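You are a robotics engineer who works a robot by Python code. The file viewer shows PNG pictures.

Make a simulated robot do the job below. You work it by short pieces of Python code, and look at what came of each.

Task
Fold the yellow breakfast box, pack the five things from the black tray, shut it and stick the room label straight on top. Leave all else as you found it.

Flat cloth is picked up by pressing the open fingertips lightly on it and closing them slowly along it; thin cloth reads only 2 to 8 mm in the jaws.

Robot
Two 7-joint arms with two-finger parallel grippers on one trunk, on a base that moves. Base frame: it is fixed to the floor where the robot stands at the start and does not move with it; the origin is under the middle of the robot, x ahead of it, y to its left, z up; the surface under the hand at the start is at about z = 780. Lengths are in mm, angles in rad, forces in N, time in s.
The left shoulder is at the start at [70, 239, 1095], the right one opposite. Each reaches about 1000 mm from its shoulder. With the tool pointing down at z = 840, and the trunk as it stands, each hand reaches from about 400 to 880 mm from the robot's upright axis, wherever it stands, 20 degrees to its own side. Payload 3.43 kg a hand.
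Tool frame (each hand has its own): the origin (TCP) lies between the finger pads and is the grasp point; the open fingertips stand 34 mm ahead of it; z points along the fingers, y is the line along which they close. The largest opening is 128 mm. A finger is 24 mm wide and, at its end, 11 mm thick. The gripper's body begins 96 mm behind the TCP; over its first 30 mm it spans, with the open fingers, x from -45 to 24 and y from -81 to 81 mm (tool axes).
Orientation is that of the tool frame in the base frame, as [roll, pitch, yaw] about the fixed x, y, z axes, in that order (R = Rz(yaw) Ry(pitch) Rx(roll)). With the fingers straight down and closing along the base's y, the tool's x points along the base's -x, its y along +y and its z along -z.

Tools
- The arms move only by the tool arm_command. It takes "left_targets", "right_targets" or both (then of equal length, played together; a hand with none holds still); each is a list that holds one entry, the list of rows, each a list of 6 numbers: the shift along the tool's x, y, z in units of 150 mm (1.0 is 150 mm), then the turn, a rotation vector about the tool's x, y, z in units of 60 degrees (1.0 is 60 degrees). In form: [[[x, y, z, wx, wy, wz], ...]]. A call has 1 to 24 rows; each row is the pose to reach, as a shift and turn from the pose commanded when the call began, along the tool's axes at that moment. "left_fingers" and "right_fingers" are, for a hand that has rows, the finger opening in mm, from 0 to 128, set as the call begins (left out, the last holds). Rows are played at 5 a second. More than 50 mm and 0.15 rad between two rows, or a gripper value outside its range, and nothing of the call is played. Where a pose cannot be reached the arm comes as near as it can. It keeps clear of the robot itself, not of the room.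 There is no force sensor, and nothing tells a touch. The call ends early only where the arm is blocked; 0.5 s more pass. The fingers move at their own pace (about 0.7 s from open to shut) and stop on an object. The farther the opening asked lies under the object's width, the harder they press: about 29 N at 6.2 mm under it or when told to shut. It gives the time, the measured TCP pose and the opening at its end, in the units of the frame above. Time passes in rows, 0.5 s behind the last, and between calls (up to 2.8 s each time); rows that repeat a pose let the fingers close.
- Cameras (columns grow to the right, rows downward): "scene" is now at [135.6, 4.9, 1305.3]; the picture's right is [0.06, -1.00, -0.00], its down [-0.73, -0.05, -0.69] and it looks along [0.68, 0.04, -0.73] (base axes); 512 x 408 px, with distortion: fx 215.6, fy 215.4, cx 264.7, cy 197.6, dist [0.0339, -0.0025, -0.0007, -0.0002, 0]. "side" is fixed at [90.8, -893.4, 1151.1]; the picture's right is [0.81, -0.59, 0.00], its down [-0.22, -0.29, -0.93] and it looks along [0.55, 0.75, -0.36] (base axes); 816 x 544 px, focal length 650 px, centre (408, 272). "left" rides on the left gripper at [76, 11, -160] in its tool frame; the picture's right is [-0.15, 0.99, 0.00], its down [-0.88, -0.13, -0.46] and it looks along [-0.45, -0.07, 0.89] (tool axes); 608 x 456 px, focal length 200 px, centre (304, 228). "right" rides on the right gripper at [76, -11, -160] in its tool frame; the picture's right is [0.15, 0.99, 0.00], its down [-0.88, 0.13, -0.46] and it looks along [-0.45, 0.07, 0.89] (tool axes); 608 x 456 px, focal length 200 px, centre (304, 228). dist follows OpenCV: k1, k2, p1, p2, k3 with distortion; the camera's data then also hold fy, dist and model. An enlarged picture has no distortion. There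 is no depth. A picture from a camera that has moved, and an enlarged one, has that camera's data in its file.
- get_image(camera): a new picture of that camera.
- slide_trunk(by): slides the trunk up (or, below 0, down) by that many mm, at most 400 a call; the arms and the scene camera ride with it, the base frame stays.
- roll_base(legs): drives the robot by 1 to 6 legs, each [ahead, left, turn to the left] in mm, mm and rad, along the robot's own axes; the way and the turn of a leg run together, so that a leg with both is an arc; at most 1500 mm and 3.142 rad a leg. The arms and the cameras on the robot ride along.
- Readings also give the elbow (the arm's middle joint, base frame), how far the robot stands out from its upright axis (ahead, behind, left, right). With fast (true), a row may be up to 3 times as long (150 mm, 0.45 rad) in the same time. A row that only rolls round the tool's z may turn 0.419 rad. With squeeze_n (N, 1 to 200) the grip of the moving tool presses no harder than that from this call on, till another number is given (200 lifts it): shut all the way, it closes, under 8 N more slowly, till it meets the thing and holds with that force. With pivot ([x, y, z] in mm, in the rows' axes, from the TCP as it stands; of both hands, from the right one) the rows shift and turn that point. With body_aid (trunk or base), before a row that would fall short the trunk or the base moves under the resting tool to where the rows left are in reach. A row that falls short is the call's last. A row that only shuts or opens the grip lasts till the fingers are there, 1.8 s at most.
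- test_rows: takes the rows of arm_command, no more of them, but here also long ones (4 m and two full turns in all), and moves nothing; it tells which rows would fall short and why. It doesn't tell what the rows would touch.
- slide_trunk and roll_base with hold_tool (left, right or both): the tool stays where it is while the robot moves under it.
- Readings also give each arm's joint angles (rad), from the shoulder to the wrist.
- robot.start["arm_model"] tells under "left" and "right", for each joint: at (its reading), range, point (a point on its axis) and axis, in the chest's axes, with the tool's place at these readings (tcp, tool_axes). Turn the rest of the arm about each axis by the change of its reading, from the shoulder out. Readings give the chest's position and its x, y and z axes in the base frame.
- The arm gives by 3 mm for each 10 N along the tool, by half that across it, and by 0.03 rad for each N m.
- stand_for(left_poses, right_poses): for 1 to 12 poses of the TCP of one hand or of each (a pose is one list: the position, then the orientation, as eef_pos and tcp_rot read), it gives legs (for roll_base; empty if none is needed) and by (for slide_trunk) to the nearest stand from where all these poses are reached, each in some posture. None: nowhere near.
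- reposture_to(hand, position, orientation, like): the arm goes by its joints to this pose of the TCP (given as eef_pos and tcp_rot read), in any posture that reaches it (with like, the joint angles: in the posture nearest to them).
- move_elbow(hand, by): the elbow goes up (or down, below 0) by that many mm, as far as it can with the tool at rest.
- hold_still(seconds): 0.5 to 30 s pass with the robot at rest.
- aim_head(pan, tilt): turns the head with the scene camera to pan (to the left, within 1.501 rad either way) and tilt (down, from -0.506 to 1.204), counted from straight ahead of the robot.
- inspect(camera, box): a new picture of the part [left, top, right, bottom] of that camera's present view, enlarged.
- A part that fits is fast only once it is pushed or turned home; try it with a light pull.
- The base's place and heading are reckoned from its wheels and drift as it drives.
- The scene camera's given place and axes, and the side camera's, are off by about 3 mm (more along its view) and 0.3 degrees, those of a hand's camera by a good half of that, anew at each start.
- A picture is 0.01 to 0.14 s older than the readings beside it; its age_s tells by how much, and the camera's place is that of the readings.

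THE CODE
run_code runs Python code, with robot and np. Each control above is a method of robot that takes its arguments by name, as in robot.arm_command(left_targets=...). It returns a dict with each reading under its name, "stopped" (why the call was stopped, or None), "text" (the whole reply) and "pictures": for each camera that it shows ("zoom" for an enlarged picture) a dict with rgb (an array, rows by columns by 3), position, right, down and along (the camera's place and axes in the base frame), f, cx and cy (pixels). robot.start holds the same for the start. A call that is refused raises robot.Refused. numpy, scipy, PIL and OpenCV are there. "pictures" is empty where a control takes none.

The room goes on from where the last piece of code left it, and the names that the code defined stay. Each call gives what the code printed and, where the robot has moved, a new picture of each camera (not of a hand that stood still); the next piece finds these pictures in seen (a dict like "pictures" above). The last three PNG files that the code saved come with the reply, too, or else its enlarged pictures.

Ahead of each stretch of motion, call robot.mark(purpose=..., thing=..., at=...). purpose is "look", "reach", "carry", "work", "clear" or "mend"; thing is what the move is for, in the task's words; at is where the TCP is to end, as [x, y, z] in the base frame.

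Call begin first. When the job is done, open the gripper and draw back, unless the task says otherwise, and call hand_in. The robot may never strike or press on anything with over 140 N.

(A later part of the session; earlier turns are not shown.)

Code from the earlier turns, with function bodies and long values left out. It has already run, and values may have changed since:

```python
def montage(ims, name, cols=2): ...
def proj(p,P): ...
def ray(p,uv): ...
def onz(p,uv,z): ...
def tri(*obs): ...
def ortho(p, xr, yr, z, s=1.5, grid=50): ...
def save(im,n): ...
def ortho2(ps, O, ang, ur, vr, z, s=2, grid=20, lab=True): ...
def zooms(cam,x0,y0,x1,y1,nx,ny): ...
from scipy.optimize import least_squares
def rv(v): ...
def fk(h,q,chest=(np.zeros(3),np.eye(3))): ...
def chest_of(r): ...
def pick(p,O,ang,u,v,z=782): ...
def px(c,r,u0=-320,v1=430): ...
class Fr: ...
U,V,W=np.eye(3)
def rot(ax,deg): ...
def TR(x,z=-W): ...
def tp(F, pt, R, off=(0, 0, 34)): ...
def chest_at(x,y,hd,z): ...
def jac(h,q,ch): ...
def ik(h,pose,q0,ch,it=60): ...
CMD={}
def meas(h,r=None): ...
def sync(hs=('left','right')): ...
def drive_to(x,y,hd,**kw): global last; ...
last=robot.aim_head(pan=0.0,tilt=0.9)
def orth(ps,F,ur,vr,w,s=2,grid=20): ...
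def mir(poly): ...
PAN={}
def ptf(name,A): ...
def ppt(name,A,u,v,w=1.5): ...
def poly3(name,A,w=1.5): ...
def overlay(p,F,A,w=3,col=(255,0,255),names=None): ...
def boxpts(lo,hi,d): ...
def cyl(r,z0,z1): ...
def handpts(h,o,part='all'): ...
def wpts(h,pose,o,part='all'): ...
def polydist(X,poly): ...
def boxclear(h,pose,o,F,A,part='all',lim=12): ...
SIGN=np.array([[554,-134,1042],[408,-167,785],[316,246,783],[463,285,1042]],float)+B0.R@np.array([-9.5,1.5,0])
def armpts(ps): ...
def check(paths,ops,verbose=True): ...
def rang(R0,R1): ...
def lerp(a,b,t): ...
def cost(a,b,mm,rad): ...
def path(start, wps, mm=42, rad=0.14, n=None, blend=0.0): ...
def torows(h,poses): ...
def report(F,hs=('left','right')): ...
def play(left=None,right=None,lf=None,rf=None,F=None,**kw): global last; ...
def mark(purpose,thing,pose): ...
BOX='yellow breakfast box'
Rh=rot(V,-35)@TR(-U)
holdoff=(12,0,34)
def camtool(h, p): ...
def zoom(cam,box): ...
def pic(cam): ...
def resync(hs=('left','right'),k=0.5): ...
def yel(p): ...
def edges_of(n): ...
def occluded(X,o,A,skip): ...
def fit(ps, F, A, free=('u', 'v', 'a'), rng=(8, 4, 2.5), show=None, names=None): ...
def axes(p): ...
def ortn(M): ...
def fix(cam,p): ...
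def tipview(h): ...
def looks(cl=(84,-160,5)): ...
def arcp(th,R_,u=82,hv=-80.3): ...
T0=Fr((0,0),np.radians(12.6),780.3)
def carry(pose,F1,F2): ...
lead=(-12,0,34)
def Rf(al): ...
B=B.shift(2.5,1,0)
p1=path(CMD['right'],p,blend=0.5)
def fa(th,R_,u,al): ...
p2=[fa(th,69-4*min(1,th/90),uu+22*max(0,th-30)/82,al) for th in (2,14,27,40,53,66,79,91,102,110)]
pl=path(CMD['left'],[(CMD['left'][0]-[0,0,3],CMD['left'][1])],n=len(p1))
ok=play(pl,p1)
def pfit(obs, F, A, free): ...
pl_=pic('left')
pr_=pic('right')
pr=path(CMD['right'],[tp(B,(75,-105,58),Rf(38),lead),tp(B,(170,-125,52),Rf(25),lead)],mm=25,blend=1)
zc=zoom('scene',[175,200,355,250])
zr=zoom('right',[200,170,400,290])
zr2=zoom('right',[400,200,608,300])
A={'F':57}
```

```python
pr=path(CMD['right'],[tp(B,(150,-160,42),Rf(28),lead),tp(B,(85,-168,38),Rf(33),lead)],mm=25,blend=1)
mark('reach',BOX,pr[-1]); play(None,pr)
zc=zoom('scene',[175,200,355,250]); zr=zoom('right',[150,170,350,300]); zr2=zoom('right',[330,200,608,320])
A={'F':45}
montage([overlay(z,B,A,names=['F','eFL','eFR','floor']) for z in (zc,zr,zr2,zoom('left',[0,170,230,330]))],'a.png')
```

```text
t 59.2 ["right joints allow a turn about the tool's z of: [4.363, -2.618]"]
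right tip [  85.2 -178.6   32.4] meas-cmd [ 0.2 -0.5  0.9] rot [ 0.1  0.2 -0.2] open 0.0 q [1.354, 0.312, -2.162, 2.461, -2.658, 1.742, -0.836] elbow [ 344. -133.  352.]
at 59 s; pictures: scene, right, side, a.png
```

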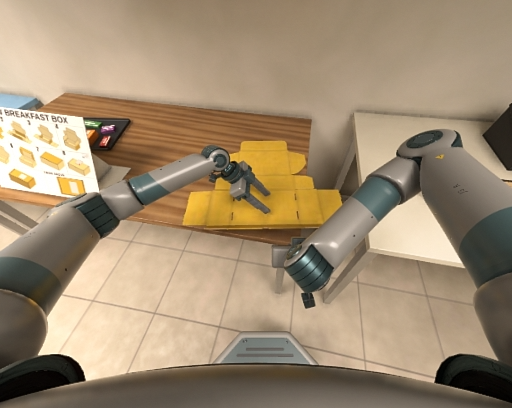

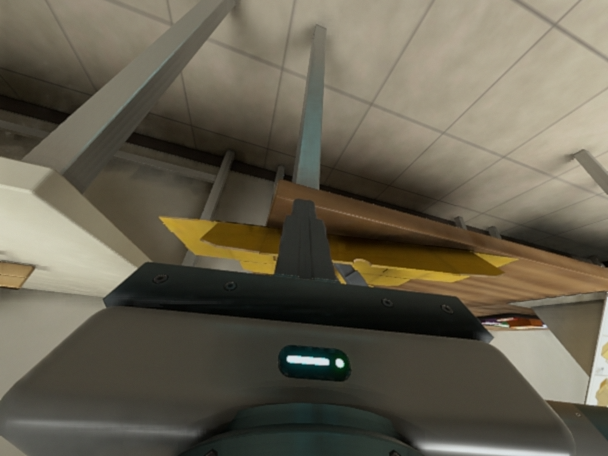

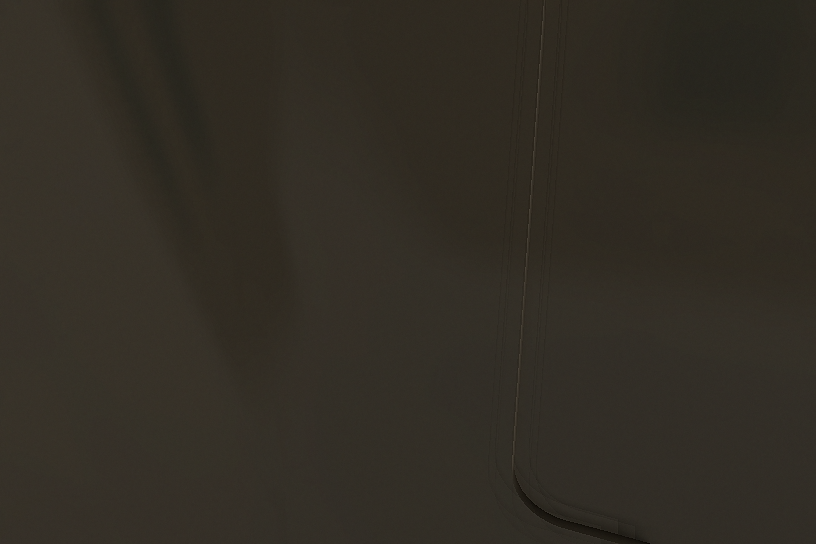

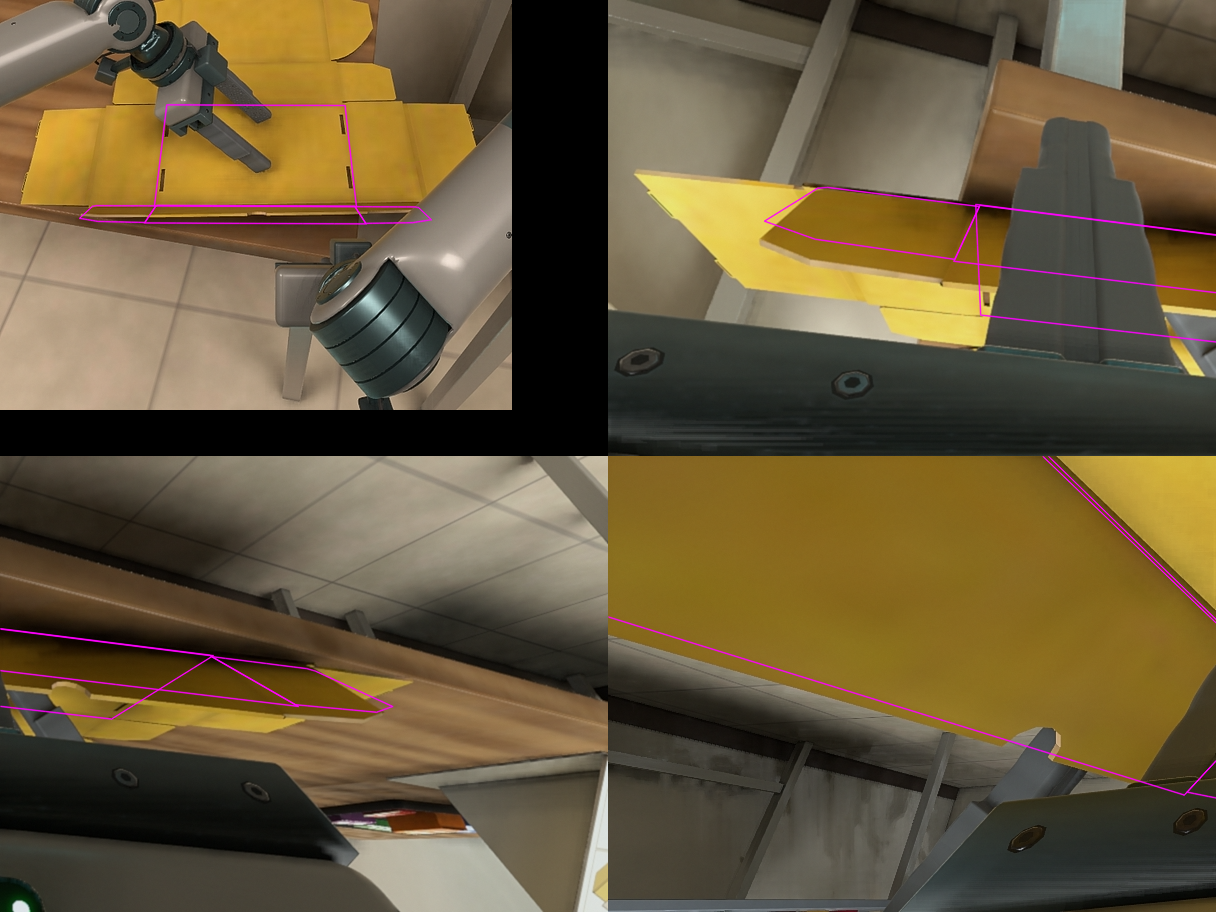

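```python
A={'F':51}
cur=B.inv(CMD['left'][0]+CMD['left'][1]@holdoff); print(cur)
h0=tp(B,(cur[0],cur[1],14),Rh,holdoff); h1=tp(B,(-20,52,12),Rh,holdoff); h2=tp(B,(-20,52,-2.5),Rh,holdoff); h3=tp(B,(36,52,-2.5),Rh,holdoff)
p1=path(CMD['left'],[(h0,15),h1,(h2,8)],mm=28); p2=[h2]+path(h2,[h3],mm=12)
check({'left':p1+p2},{})
mark('carry',BOX,h3)
play(p1+p2,None)
Zc=zooms('scene',175,135,375,240,2,2)
B,_=fit(Zc,B.shift(42,0),A,('u','v','a'),rng=(20,10,5,2.5),names=[n for n in PAN if n not in('F','eFL','eFR')]); print(T0.inv(B.O),np.degrees(B.ang))
save(overlay(zoom('scene',[175,130,375,290]),B,A),'b.png'); report(B)
```

```text
[ 3.44 12.35 -0.34]
check 11 rows {'hh': 144.1, 'arm': 227.7, 'sign': 288.8, 'ik': 0.1} {'left': array([ 1.  ,  0.33, -1.22,  1.31,  1.44, -1.1 , -0.79]), 'right': array([ 1.36,  0.32, -2.17,  2.45, -2.66,  1.72, -0.85])}
t 62.0 ["left joints allow a turn about the tool's z of: [2.094, -3.84]"]
left tip [41.8 53.6 10.2] meas-cmd [-4.   1.7  5.9] rot [-0.   0.2 -0.1] open 70.2 q [1.012, 0.346, -1.223, 1.337, 1.442, -1.108, -0.777] elbow [-357. -180.  250.]
fit {'u': np.float64(9.19), 'v': np.float64(3.68), 'a': np.float64(2.35)} n 164 med 1.28 {}
[896.23 465.72   0.  ] 24.93432515095214
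left tip [-7.4 50.3 10.2] meas-cmd [-3.9  1.9  5.9] rot [-0.   0.2 -0.1] open 70.2 q [1.012, 0.346, -1.223, 1.337, 1.442, -1.108, -0.777] elbow [-415. -167.  250.]
right tip [  23.5 -183.3   31.8] meas-cmd [-2.8 -0.4  0.3] rot [ 0.1  0.2 -0.1] open 0.0 q [1.353, 0.311, -2.164, 2.459, -2.66, 1.74, -0.836] elbow [ 288. -151.  349.]
at 62 s; pictures: scene, left, side, b.png
```

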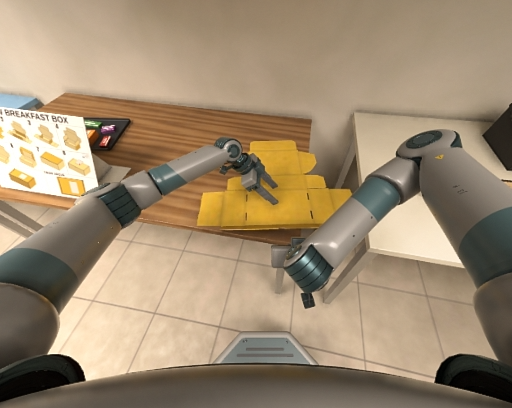

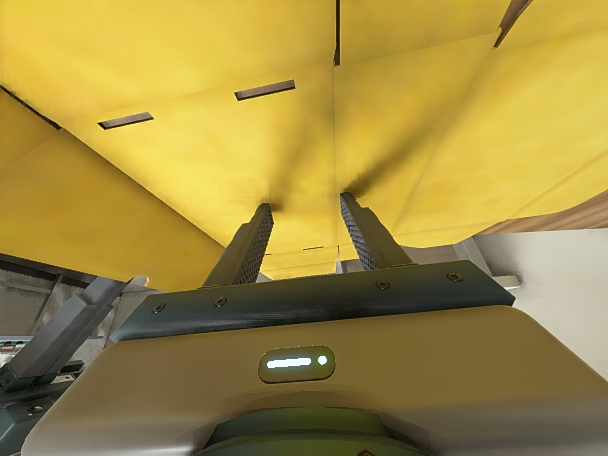

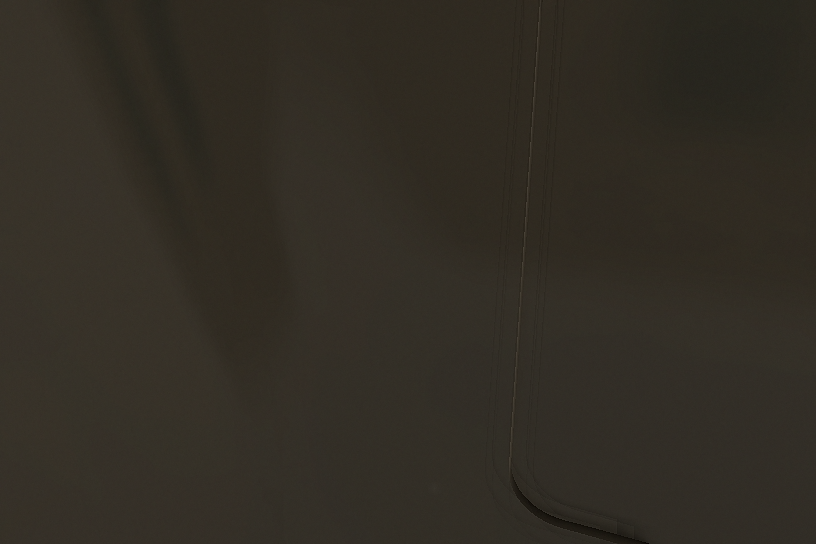

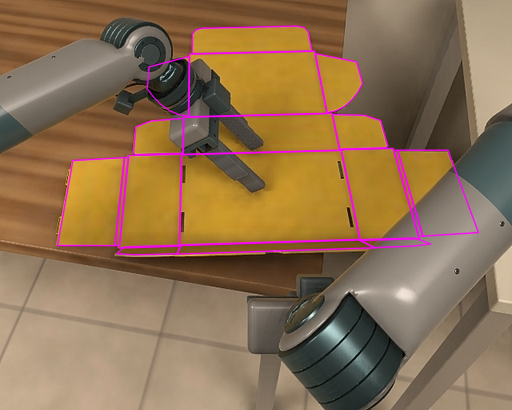

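```python
resync(('right',),0.3)
p1=path(CMD['right'],[fa(36,67,70,33)],mm=28)
ths=(55,72,89,105,120,133,145,154,159)
p2=[fa(th,66,72,np.interp(th,[50,159],[33,10])) for th in ths]
w=check({'right':p1+p2},{})
print(boxclear('left',meas('left'),70,B,{'F':161},lim=25))
mark('work',BOX,p2[-1])
if w['hh']>12:
    play(None,p1+p2+[p2[-1]])
    A={'F':160}
    save(overlay(pic('left'),B,A),'a.png'); save(overlay(zoom('scene',[175,130,375,290]),B,A),'b.png')
```

```text
check 12 rows {'hh': 40.1, 'arm': 119.2, 'sign': 321.0, 'ik': 0.0} {'left': array([ 1.  ,  0.33, -1.22,  1.31,  1.44, -1.1 , -0.79]), 'right': array([ 1.63,  0.47, -2.15,  1.88, -1.9 ,  1.01, -1.63])}
{'floor': 0.4, 'F': 8.6, 'K': 0.3, 'table': 3.3}
t 65.3 ["right joints allow a turn about the tool's z of: [5.411, -1.396]"]
right tip [ 74.7 -31.   30.1] meas-cmd [2.8 1.1 7. ] rot [0.1 0.3 0.1] open 0.0 q [1.632, 0.476, -2.14, 1.895, -1.904, 1.014, -1.639] elbow [ 352. -160.  468.]
at 66 s; pictures: scene, right, side, a.png, b.png
```

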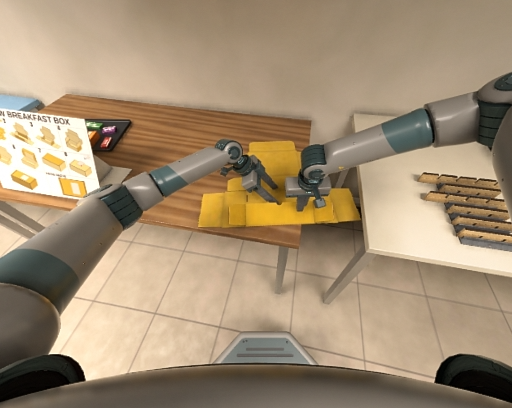

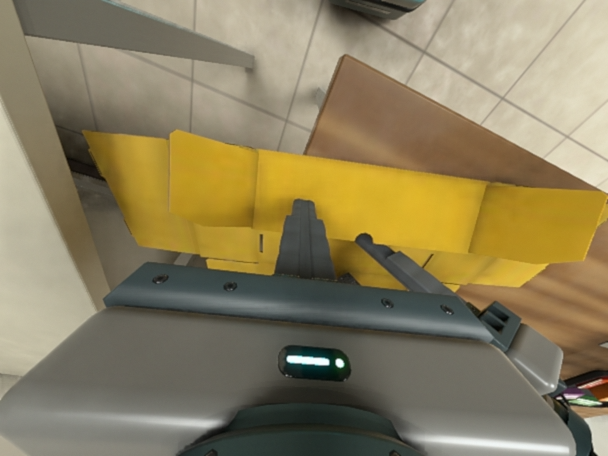

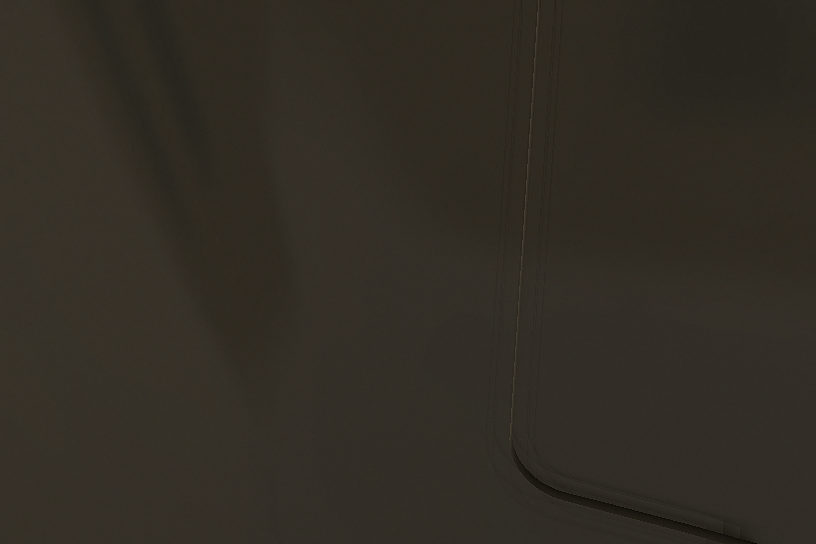

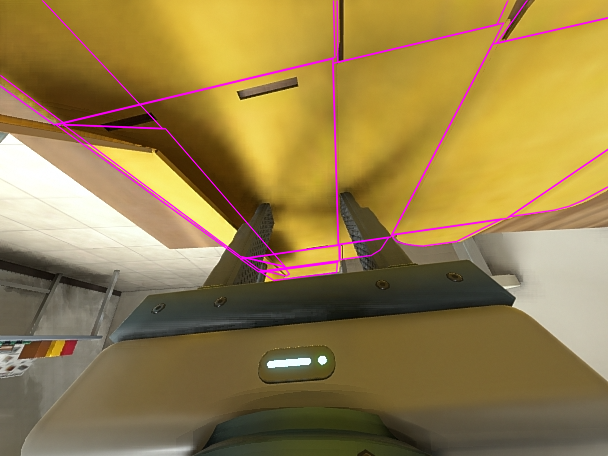

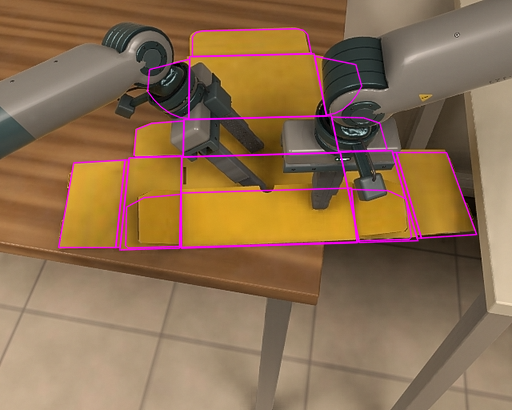

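```python
pl_=pic('left'); pr_=pic('right')
pfit([(pl_,'F',(-123,-162,0),(157,152)),(pl_,'floor',(-121.5,60.5,3),(296,77)),(pl_,'floor',(-121.5,27,3),(236,92)),(pr_,'F',(123,-162,0),(254,224)),(pr_,'F',(-123,-162,0),(469,252))],B,A,('u','v','F'))
save(zoom('left',[0,70,260,260])['rgb'],'c.png')
p2=[fa(th,R_,72,np.interp(th,[50,159],[25,10])) for th,R_ in ((145,66),(128,66),(110,66),(92,66),(75,68),(60,72))]
mark('clear',BOX,p2[-1]); play(None,p2)
A={'F':85}
zc=zoom('scene',[185,170,365,250])
montage([overlay(z,B,A,names=['F','eFL','eFR','floor']) for z in (zc,pic('right'),pic('left'))],'a.png')
```

```text
pfit {'u': 1.8, 'v': 0.7, 'F': 154.0} res 2.9
t 68.2 ["right joints allow a turn about the tool's z of: [5.061, -2.269]"]
right tip [  73.1 -125.3   61.3] meas-cmd [1.2 3.7 2.3] rot [-0.1  0.2  0. ] open 0.0 q [1.592, 0.517, -2.166, 2.363, -2.405, 1.316, -1.114] elbow [ 371. -168.  456.]
at 68 s; pictures: scene, right, side, c.png, a.png
```

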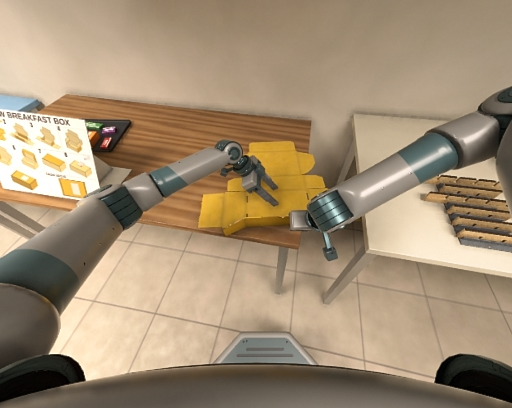

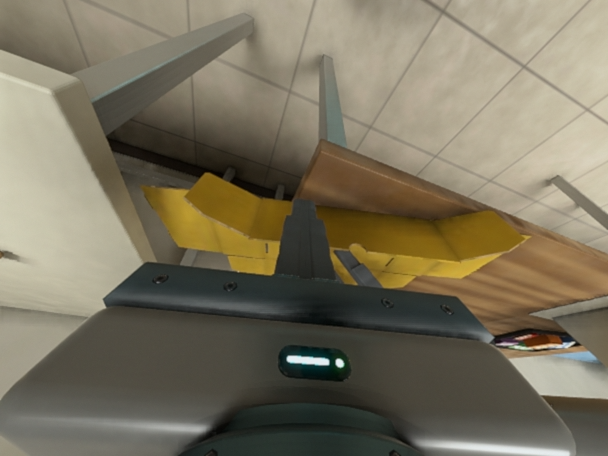

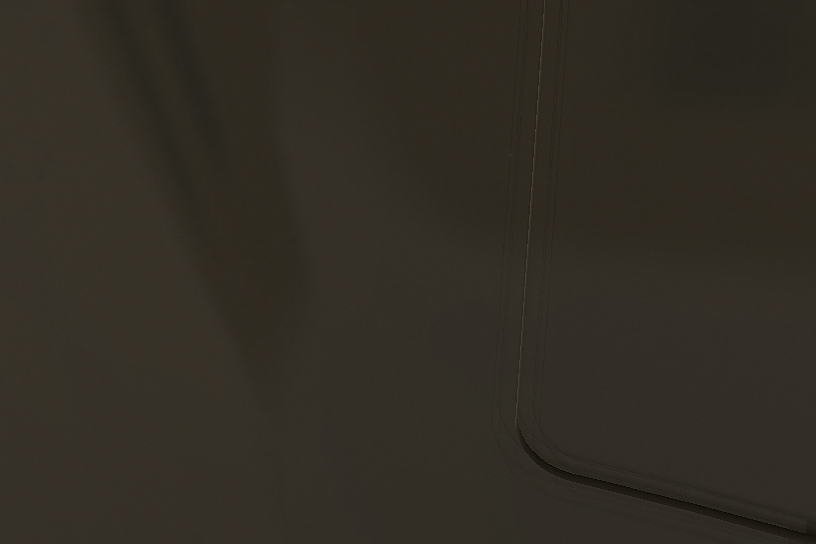

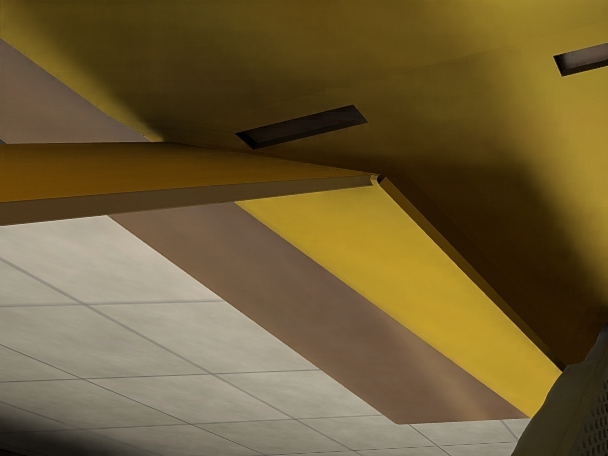

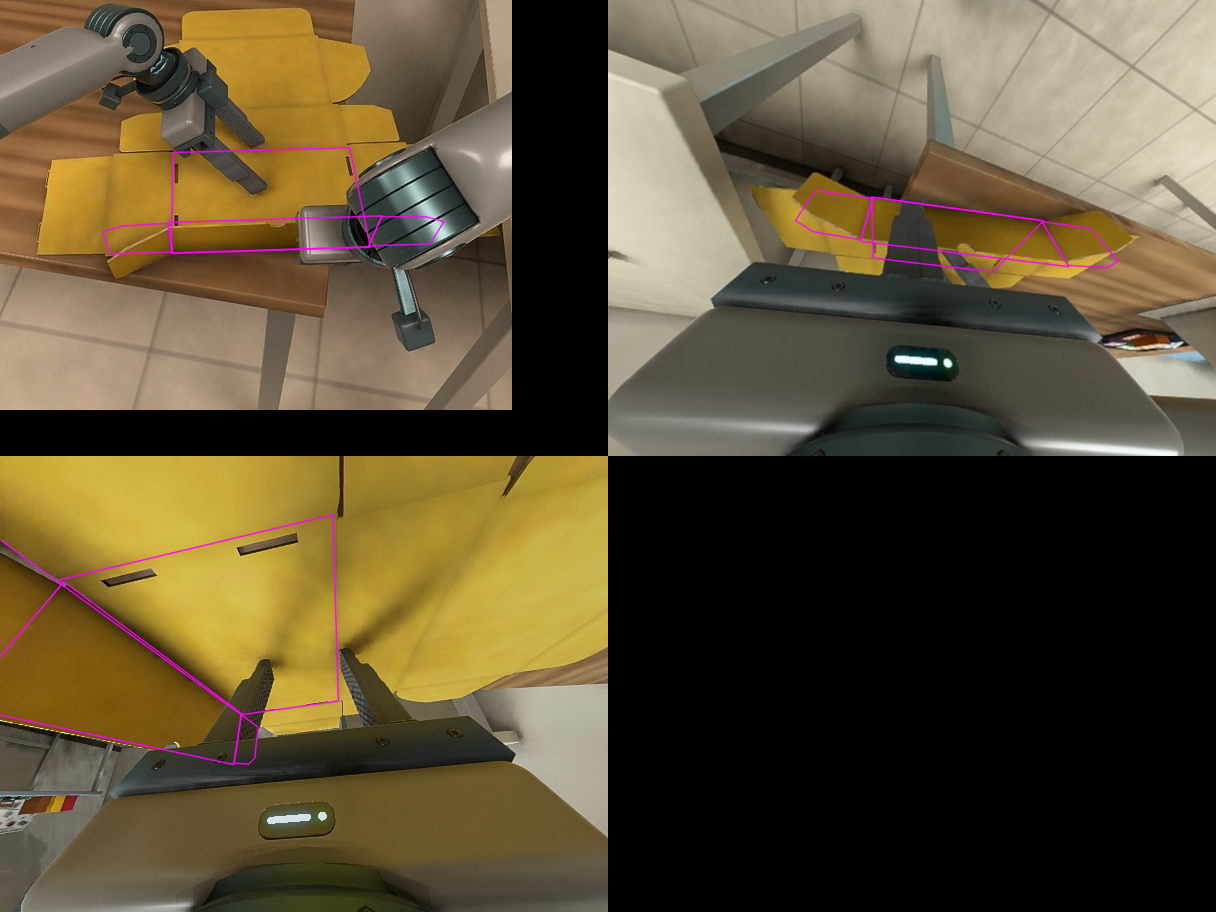

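```python
pfit([(pr_,'F',(123,-162,0),(254,224)),(pr_,'F',(-123,-162,0),(469,252)),(pr_,'eFR',(200.5,-143.5,0),(170,212)),(pr_,'eFR',(200.5,-88,0),(170,135)),(pr_,'eFL',(-200.5,-143.5,0),(587,260))],B,{'F':154,'eFL':-30,'eFR':-30},('F','eFL','eFR'))
A={'F':82,'eFL':-30,'eFR':-30}
z1=zoom('right',[130,160,330,290]); z2=zoom('right',[340,180,540,300]); z3=zoom('scene',[195,190,295,250])
montage([overlay(z,B,A,names=['F','eFL','eFR','floor']) for z in (z1,z2,z3)]+[z['rgb'] for z in (z1,z2,z3)],'a.png',3)
```

```text
pfit {'F': 156.3, 'eFL': -49.0, 'eFR': -44.9} res 6.2
at 68 s; pictures: a.png
```

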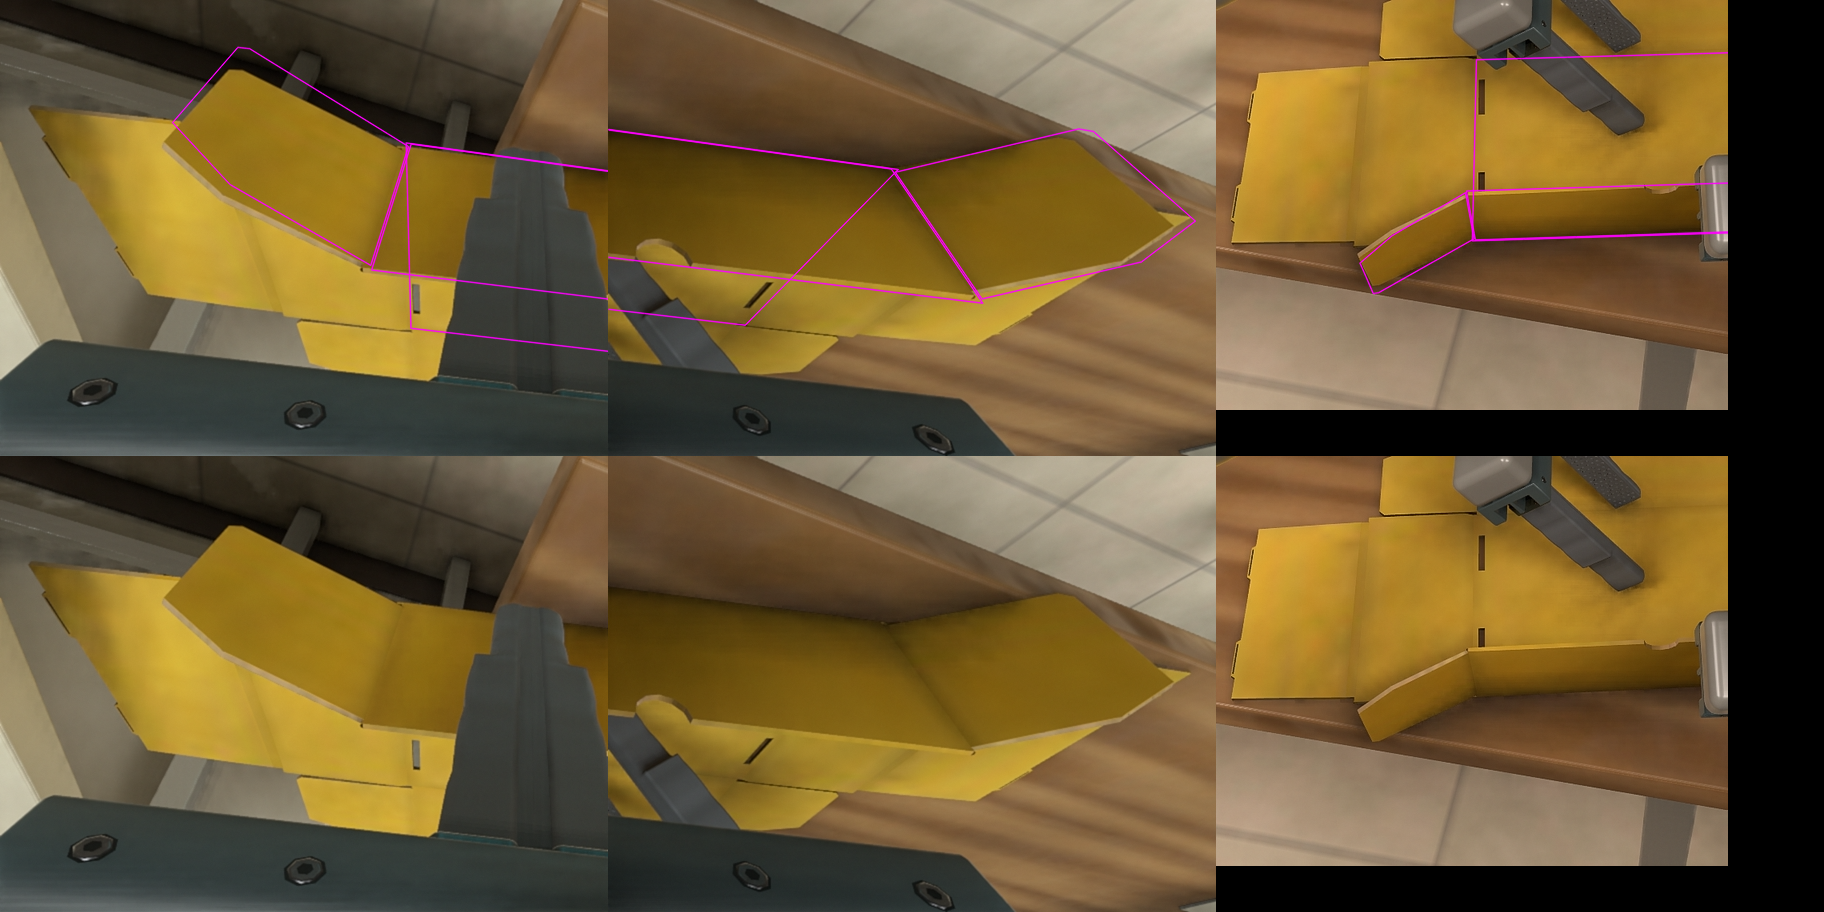

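```python
A={'F':79,'eFL':-24,'eFR':-24}
sc_=pic('scene'); rc_=pic('right')
X,e=tri((sc_,(367,249)),(rc_,(75,77))); print(X,e,B.inv(X))
for c in [(355,113),(415,178),(423,197),(462,238)]: print(c,B.inv(onz(sc_,c,X[2])).round(),B.inv(onz(sc_,c,X[2]+60)).round())
print('robot',B.inv(list(last['robot x, y, heading'][:2])+[0]),np.degrees(B.ang-last['robot x, y, heading'][2]))
def Rrod(t,yaw=0): return rot(W,yaw)@rot(V,t)@TR(-U)
print(Rrod(50))
for su,sv in ((0,-540),(0,-510),(40,-530)):
    c=B.p(su,sv,0); ch=chest_at(c[0],c[1],B.ang,1240); print(su,sv)
    for name,h,pose in [('ear','right',tp(B,(190,135,-12),Rrod(50),(12,0,34))),('ear yaw','right',tp(B,(190,135,-12),Rrod(50,-15),(12,0,34))),('up','right',tp(B,(105,95,65),Rrod(50),(12,0,34))),
       ('down','right',tp(B,(85,25,32),Rrod(15),(12,0,34))),('fear','right',tp(B,(180,-140,25),TR(-U))),('hold','left',tp(B,(10,-20,-2),Rh,holdoff)),('hold2','left',tp(B,(-235,0,-2),Rh,holdoff))]:
        q,e,ps=ik(h,pose,last[h+'_joint angles'],ch); print('  ',name,q,round(e,1),B.inv(ps[3]).round(),B.inv(ps[5]).round())
print(B.inv(SIGN).round())
```

```text
[  578.6 -1093.7   814.7] [5.9, 5.9] [ 260.66 -199.93   34.4 ]
(355, 113) [455. 586.  34.] [405. 486.  94.]
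(415, 178) [552. 102.  34.] [493.  47.  94.]
(423, 197) [536.   6.  34.] [479. -40.  94.]
(462, 238) [ 575. -164.   34.] [ 514. -194.   94.]
robot [ -76.28 -608.24 -780.3 ] 2.0160133457192106
[[-0.64  0.   -0.77]
 [ 0.    1.    0.  ]
 [ 0.77  0.   -0.64]]
0 -540
   ear [ 1.14  0.7  -1.67  1.05 -0.66  0.97 -1.74] 0.0 [ 489. -150.  313.] [405. 135. 152.]
   ear yaw [ 1.08  0.82 -1.62  1.32 -0.79  0.65 -1.45] 0.0 [ 529. -188.  312.] [397.  79. 152.]
   up [ 1.24  0.77 -1.69  1.48 -0.86  0.77 -1.35] 0.0 [ 512. -154.  352.] [320.  95. 229.]
   down [ 1.37  0.63 -1.77  1.83 -1.71  1.06 -0.36] 0.0 [ 463. -108.  384.] [166.  25. 290.]
   fear [ 1.31  0.76 -1.83  2.33 -2.01  1.39  0.07] 0.0 [ 510. -147.  369.] [ 180. -140.  295.]
   hold [ 0.88  0.55 -1.29  1.86  1.23 -1.06 -0.42] 0.0 [-440. -166.  226.] [-135.  -20.  226.]
   hold2 [ 0.79  0.97 -1.13  1.77  1.64 -1.06 -1.01] 0.0 [-579. -267.  285.] [-380.    0.  226.]
0 -510
   ear [ 1.13  0.77 -1.69  1.2  -0.68  0.9  -1.7 ] 0.0 [ 513. -139.  319.] [405. 135. 152.]
   ear yaw [ 1.07  0.88 -1.65  1.44 -0.82  0.59 -1.41] 0.0 [ 547. -175.  317.] [397.  79. 152.]
   up [ 1.24  0.82 -1.7   1.59 -0.91  0.71 -1.3 ] 0.0 [ 529. -139.  356.] [320.  95. 229.]
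   down [ 1.36  0.66 -1.77  1.92 -1.77  1.07 -0.28] 0.0 [473. -86. 380.] [166.  25. 290.]
   fear [ 1.28  0.77 -1.84  2.41 -2.06  1.43  0.14] 0.0 [ 512. -122.  358.] [ 180. -140.  295.]
   hold [ 0.85  0.58 -1.3   1.95  1.17 -1.06 -0.35] 0.0 [-449. -146.  221.] [-135.  -20.  226.]
   hold2 [ 0.76  1.03 -1.14  1.86  1.61 -1.02 -0.97] 0.0 [-593. -255.  291.] [-380.    0.  226.]
40 -530
   ear [ 1.13  0.69 -1.66  1.15 -0.72  0.89 -1.65] 0.0 [ 525. -140.  309.] [405. 135. 152.]
   ear yaw [ 1.07  0.8  -1.62  1.4  -0.9   0.58 -1.32] 0.0 [ 561. -173.  307.] [397.  79. 152.]
   up [ 1.23  0.73 -1.67  1.54 -0.95  0.71 -1.24] 0.0 [ 539. -135.  345.] [320.  95. 229.]
   down [ 1.35  0.55 -1.74  1.83 -1.76  1.09 -0.27] 0.0 [475. -85. 373.] [166.  25. 290.]
   fear [ 1.27  0.65 -1.8   2.34 -2.02  1.45  0.17] 0.0 [ 513. -114.  350.] [ 180. -140.  295.]
   hold [ 0.85  0.65 -1.27  1.91  1.26 -1.05 -0.47] 0.0 [-435. -177.  232.] [-135.  -20.  226.]
   hold2 [ 0.76  1.05 -1.11  1.76  1.7  -1.06 -1.1 ] 0.0 [-558. -279.  298.] [-380.    0.  226.]
[[ -629.   184.   262.]
 [ -661.    38.     5.]
 [-1074.   129.     3.]
 [-1048.   279.   262.]]
at 68 s; pictures: none, as the robot has not moved
```

```python
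NB=B.p(np.array([[261,-200,34],[455,586,34],[1200,400,34],[1000,-390,34]],float))
def nbclear(h,poses,o=0): return round(min(polydist(wpts(h,p,o),NB).min() for p in poses),1)
up=(12,0,34)
resync(('right',),0.3)
pr=path(CMD['right'],[tp(B,(95,-128,115),rot(W,-15)@Rf(18)),tp(B,(135,-30,112),rot(W,-55)@rot(V,0)@Rf(0)@rot(U,0)),tp(B,(140,55,65),Rrod(38),up)],blend=1.2)
pr=path(CMD['right'],[tp(B,(85,-128,112),lerp((0,Rf(23)),(0,Rrod(38)),0.15)[1]),tp(B,(120,-50,112),lerp((0,Rf(23)),(0,Rrod(38)),0.6)[1]),tp(B,(140,55,65),Rrod(38),up)],blend=1.0)
print([boxclear('right',p,0,B,A) for p in pr])
w=check({'right':pr},{}); t=robot.test_rows(right_targets=torows('right',pr))['text'];print(t)
if w['hh']>15 and 'every' in t:
    mark('reach',BOX,pr[-1]); play(None,pr)
    c=B.p(0,-535,0); oldL=CMD['left']
    drive_to(c[0],c[1],B.ang,hold_tool='left'); report(B)
    Zc=zooms('scene',165,135,365,275,2,2); Zr=zooms('right',150,0,608,290,3,2)
    nm=[n for n in PAN if n not in('F','eFL','eFR')]
    fit(Zc,B,A,('u','v','a'),rng=(12,6,3),names=nm); Bn,_=fit(Zr,B,A,('u','v','a'),rng=(12,6,3),names=nm)
    save(overlay(pic('right'),Bn,A),'a.png')
```

```text
[{}, {}, {}, {}, {}, {}, {}, {}, {}, {}, {}, {}, {}, {}]
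check 14 rows {'hh': 130.8, 'arm': 190.0, 'sign': 323.6, 'ik': 0.0} {'left': array([ 1.  ,  0.33, -1.23,  1.29,  1.44, -1.09, -0.81]), 'right': array([ 1.36,  0.75, -1.76,  1.29, -0.93,  0.96, -1.38])}
every row is in reach
t 71.7 ["right joints allow a turn about the tool's z of: [4.887, -1.745]"]
right tip [149.6  53.5  55.2] meas-cmd [ 0.2 -1.4 -2.4] rot [-0.2 -0.1 -0.1] open 0.0 q [1.354, 0.766, -1.742, 1.332, -0.962, 0.958, -1.346] elbow [ 453. -237.  388.]
None [164.4, -1002.7, 0.437] [739.0, 299.0, 513.0, 592.0]
left tip [-3.1 49.9 10.2] meas-cmd [0. 0. 0.] rot [0. 0. 0.] open 70.0 q [0.923, 0.534, -1.225, 1.642, 1.401, -1.084, -0.693] elbow [-432. -153.  246.]
right tip [200.7 133.5  55.1] meas-cmd [0. 0. 0.] rot [0. 0. 0.] open 0.0 q [1.354, 0.768, -1.744, 1.335, -0.963, 0.955, -1.344] elbow [ 515. -144.  390.]
fit {'u': np.float64(3.05), 'v': np.float64(4.12), 'a': np.float64(1.19)} n 160 med 1.06 {}
fit {'u': np.float64(5.8), 'v': np.float64(3.92), 'a': np.float64(1.0)} n 115 med 0.53 {}
at 75 s; pictures: scene, right, side, a.png
```

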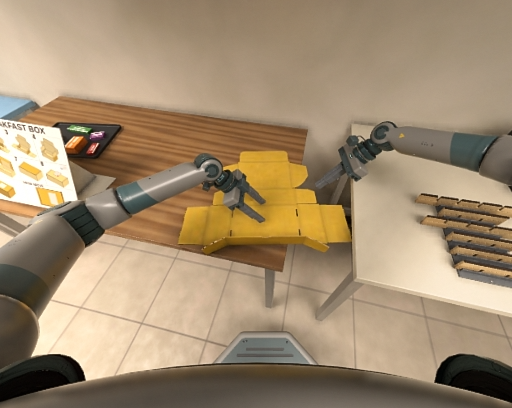

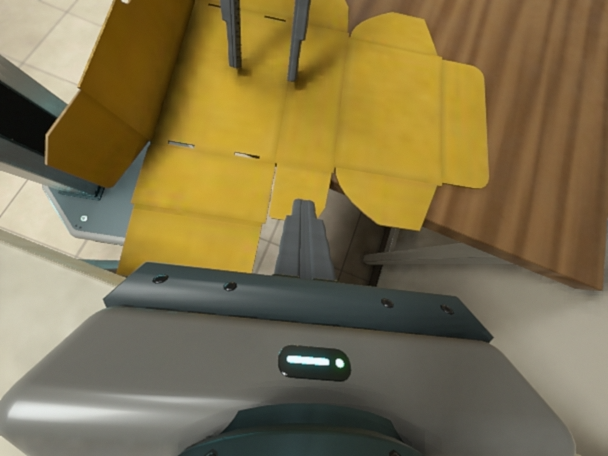

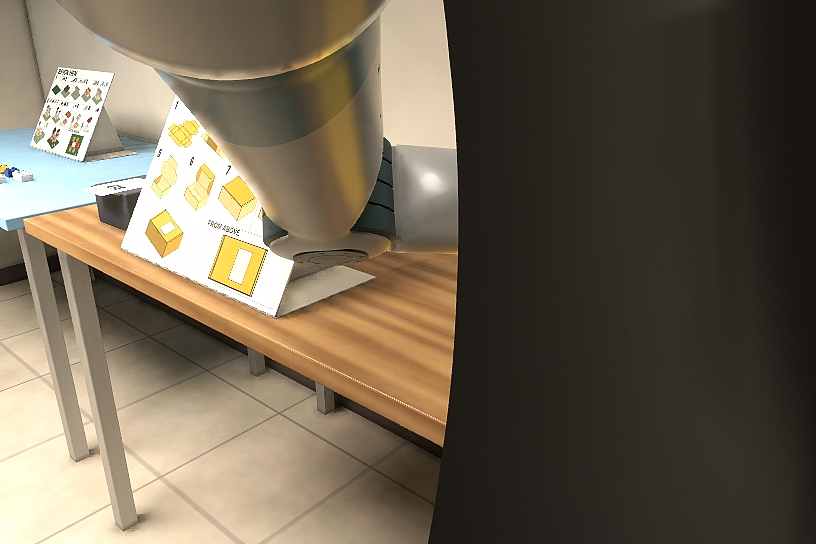

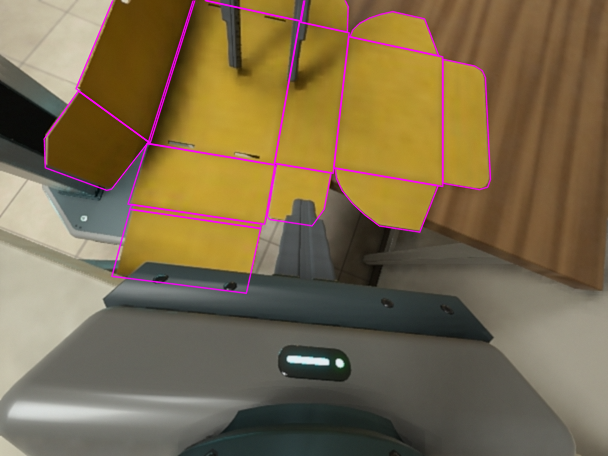

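```python
Zr=zooms('right',100,0,520,290,3,2)
Bn,An=fit(Zr,Bn,A,('u','v','a','z','eKR','wR','oR'),rng=(8,4,2.5),names=nm,show='a.png')
rc_=pic('right')
print('table edge',[Bn.inv(onz(rc_,c,Bn.O[2])).round() for c in [(331,183),(428,220),(601,289)]])
print('nb edge',[Bn.inv(onz(rc_,c,815)).round() for c in [(0,238),(110,270)]])
sc_=pic('scene'); print('nb',[Bn.inv(onz(sc_,c,815)).round() for c in [(354,280),(351,124)]])
```

```text
fit {'u': np.float64(-1.11), 'v': np.float64(0.26), 'a': np.float64(-0.01), 'z': np.float64(-0.85), 'eKR': np.float64(6.25), 'wR': np.float64(1.15), 'oR': np.float64(-1.57)} n 110 med 0.36 {'eKR': np.float64(6.3), 'wR': np.float64(1.1), 'oR': np.float64(-1.6)}
table edge [array([137., 162.,   0.]), array([168., 304.,   0.]), array([229., 565.,   0.])]
nb edge [array([ 267., -163.,   36.]), array([283., -56.,  36.])]
nb [array([ 248., -212.,   36.]), array([442., 560.,  36.])]
at 75 s; pictures: a.png
```

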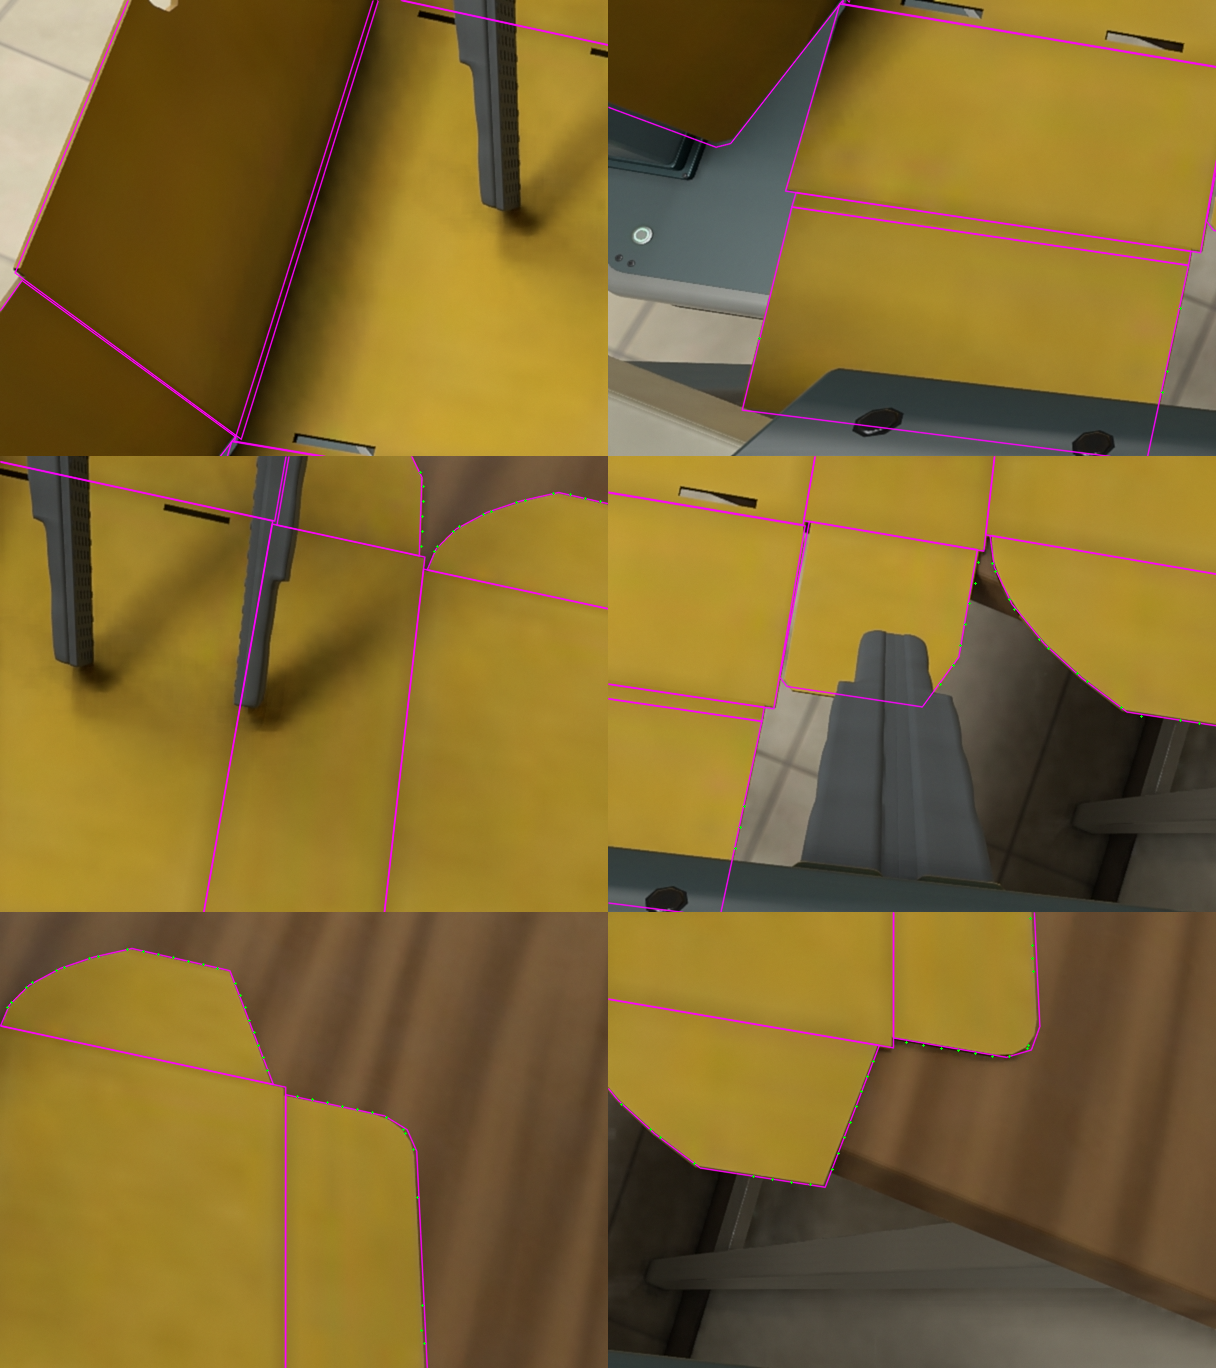

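```python
B=Fr(Bn.O,Bn.ang,780.0); A['eKR']=5
NB=B.p(np.array([[250,-210,36],[445,570,36],[1200,400,36],[1000,-390,36]],float))
def inpoly(Q,poly,m=0):
    poly=np.array(poly,float); c=poly.mean(0); ins=np.ones(len(Q),bool)
    for i in range(len(poly)):
        a,b=poly[i],poly[(i+1)%len(poly)]; e=(b-a)/np.linalg.norm(b-a); n=np.array([-e[1],e[0]]); n*=np.sign((c-a)@n); ins&=(Q-a)@n>=-m
    return ins
def push(h,name,A,uv,R,o=0,part='fingers',off=(0,0,34),gap=0,side=-1,F=None):
    # tool point off goes over panel point uv; the nearest finger point over the panel lies gap off its outer (side -1) or inner face
    F=F or B; Rn,tn=ptf(name,A); X=(handpts(h,o,part)-off)@R.T@Rn+[uv[0],uv[1],0]
    m=inpoly(X[:,:2],PAN[name][3],1)
    w=(-gap-X[m,2].max()) if side<0 else (3+gap-X[m,2].min())
    return tp(F,Rn@np.array([uv[0],uv[1],w])+tn,R,off)
h0=tp(B,(-13,46,16),Rh,holdoff); Rh2=rot(V,-32)@TR(-U)
h1=tp(B,(8,-22,13),Rh2,holdoff); h2=tp(B,(8,-22,-2.5),Rh2,holdoff)
pl=path(CMD['left'],[(h0,14),h1,(h2,8)],mm=30)
pr1=path(CMD['right'],[tp(B,(210,124,20),Rrod(38),up),(tp(B,(208,124,-12),Rrod(38),up),16),(tp(B,(189,124,-10),Rrod(38),up),12)],mm=25,n=len(pl))
pr2=[tp(B,p,Rrod(t),up) for p,t in (((187,125,4),39),((183,127,18),41),((176,131,29),43),((162,135,22),45),((149,139,12),45),((139,142,5),45),((131,143,12),45),((121,143,17),45))]
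Ks=(22,32,43,55,67,79,90)
pr3=[push('right','K',{'K':k},(np.interp(k,[22,43],[121,113]),82+np.interp(k,[0,60,90],[68,64,60])),Rrod(np.interp(k,[30,90],[45,50]))) for k in Ks]
for p in pr2[-2:]+pr3: print(B.inv(p[0]+p[1]@up).round(1))
for k,p in zip(Ks,pr3): print(k,boxclear('right',p,0,B,{**A,'K':k,'eKR':20,'lid':-8},lim=15),boxclear('left',h2,56,B,{**A,'K':k},lim=25))
print('nb',nbclear('right',pr1+pr2+pr3),[boxclear('right',p,0,B,A,lim=8) for p in pr1])
check({'left':pl,'right':pr1+pr2+pr3},{'left':56})
print(robot.test_rows(right_targets=torows('right',pr1+pr2))['text'])
```

```text
[131. 143.  12.]
[121. 143.  17.]
[112.5 152.7  12.7]
[108.7 151.9  22.4]
[104.7 148.4  34.5]
[104.8 139.3  48.7]
[105.  126.3  60.1]
[105.1 110.   67.8]
[105.3  94.5  70.7]
22 {'K': 0.2, 'lid': 10.3, 'eKR': -1.5, 'wR': -0.5, 'table': -4.3} {'floor': -1.3, 'F': 18.0, 'table': -2.5}
32 {'K': -0.0, 'lid': 9.7, 'eKR': -1.4, 'wR': -1.2, 'table': 5.4} {'floor': -1.3, 'F': 18.0, 'table': -2.5}
43 {'K': -0.0, 'lid': 7.5, 'eKR': -1.4, 'wR': -1.4} {'floor': -1.3, 'F': 18.0, 'table': -2.5}
55 {'K': 0.0, 'lid': 5.6, 'eKR': -0.0, 'wR': -1.4} {'floor': -1.3, 'F': 18.0, 'table': -2.5}
67 {'K': 0.2, 'lid': 4.3, 'eKR': 2.0, 'wR': -1.4} {'floor': -1.3, 'F': 18.0, 'table': -2.5}
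79 {'K': 0.0, 'lid': 2.4, 'eKR': 0.6, 'wR': -1.4} {'floor': -1.3, 'F': 18.0, 'table': -2.5}
90 {'K': 0.0, 'lid': 1.8, 'eKR': 0.0, 'wR': -1.5} {'floor': -1.3, 'F': 18.0, 'lid': 21.5, 'table': -2.5}
nb 20.2 [{}, {'table': 7.0}, {'eKR': 7.6, 'table': -8.2}, {'table': -22.8}, {'table': -25.9}, {'eKR': 1.2, 'table': -24.8}]
check 21 rows {'hh': 117.8, 'arm': 250.7, 'sign': 303.0, 'ik': 0.0} {'left': array([ 0.89,  0.53, -1.29,  1.85,  1.18, -1.11, -0.38]), 'right': array([ 1.24,  0.75, -1.66,  1.44, -0.86,  0.81, -1.38])}
every row is in reach
at 75 s; pictures: scene, side
```

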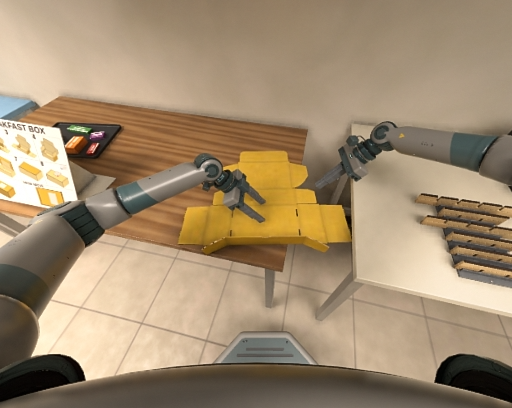

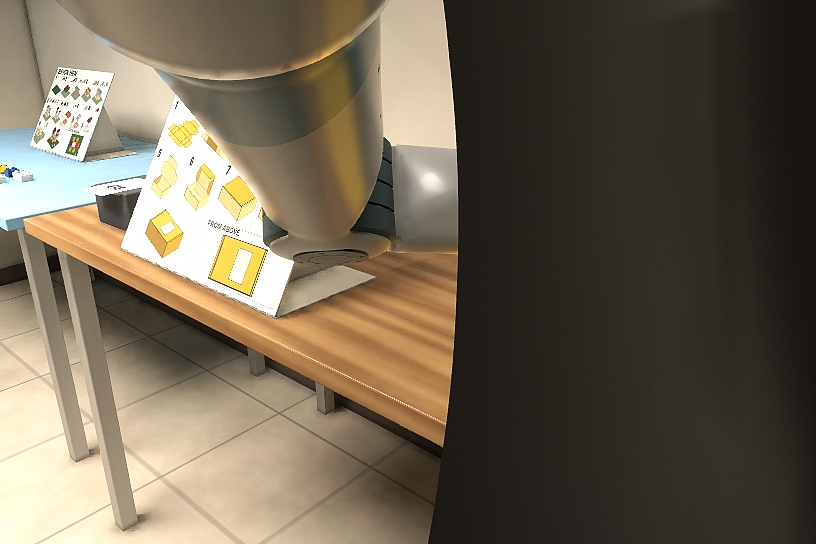

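```python
pr2=[tp(B,p,Rrod(t),up) for p,t in (((187,124,4),39),((183,125,18),41),((176,127,29),43),((162,129,22),45),((149,131,12),45),((139,132,5),45),((131,132,10),45),((126,132,15),46))]
Ks=(30,39,49,59,70,80,90)
pr3=[push('right','K',{'K':k},(np.interp(k,[30,50],[128,112]),82+np.interp(k,[30,90],[54,50])),Rrod(np.interp(k,[30,70],[50,61]))) for k in Ks]
for p in pr2[-2:]+pr3: print(B.inv(p[0]+p[1]@up).round(1))
for k,p in zip(Ks,pr3): print(k,boxclear('right',p,0,B,{**A,'K':k,'eKR':30,'lid':-8},lim=15))
print('nb',nbclear('right',pr1+pr2+pr3))
check({'left':pl,'right':pr1+pr2+pr3},{'left':56})
mark('reach',BOX,pr1[-1])
play(pl,pr1,56,None)
```

```text
[131. 132.  10.]
[126. 132.  15.]
[120.3 137.4  22.8]
[113.5 137.   27.9]
[106.  134.5  35.6]
[105.6 127.4  45.2]
[106.2 117.2  53.8]
[106.2 106.4  59.1]
[106.2  94.5  62. ]
30 {'K': 0.0, 'eKR': -1.4, 'wR': 10.3, 'table': 4.4}
39 {'K': 0.0, 'eKR': -1.4, 'wR': 5.0, 'table': 8.9}
49 {'K': 0.0, 'eKR': -1.2, 'wR': 5.7}
59 {'K': -0.0, 'eKR': -1.1, 'wR': 9.0}
70 {'K': 0.1, 'eKR': 0.1, 'wR': 11.6}
80 {'K': 0.1, 'lid': 13.7, 'eKR': 0.1, 'wR': 10.9}
90 {'K': -0.0, 'lid': 12.3, 'eKR': 0.0, 'wR': 9.7}
nb 20.2
check 21 rows {'hh': 114.5, 'arm': 256.1, 'sign': 303.0, 'ik': 0.1} {'left': array([ 0.89,  0.53, -1.29,  1.85,  1.18, -1.11, -0.38]), 'right': array([ 1.07,  0.74, -1.5 ,  1.32, -0.68,  0.89, -1.63])}
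t 76.4 ["left joints allow a turn about the tool's z of: [2.793, -4.014]", "right joints allow a turn about the tool's z of: [4.887, -1.571]"]
left tip [ 16.4 -22.2   8.3] meas-cmd [-1.9 -0.3  4.3] rot [ 0.1 -0.4  0.3] open 55.7 q [0.881, 0.538, -1.274, 1.876, 1.178, -1.115, -0.361] elbow [-437. -160.  229.]
right tip [197.9 124.5 -18.2] meas-cmd [-0.7  0.5 -0.7] rot [-0.2 -0.2 -0.1] open 0.0 q [1.225, 0.717, -1.717, 1.222, -0.967, 0.902, -1.433] elbow [ 491. -154.  346.]
at 76 s; pictures: scene, right, left, side
```

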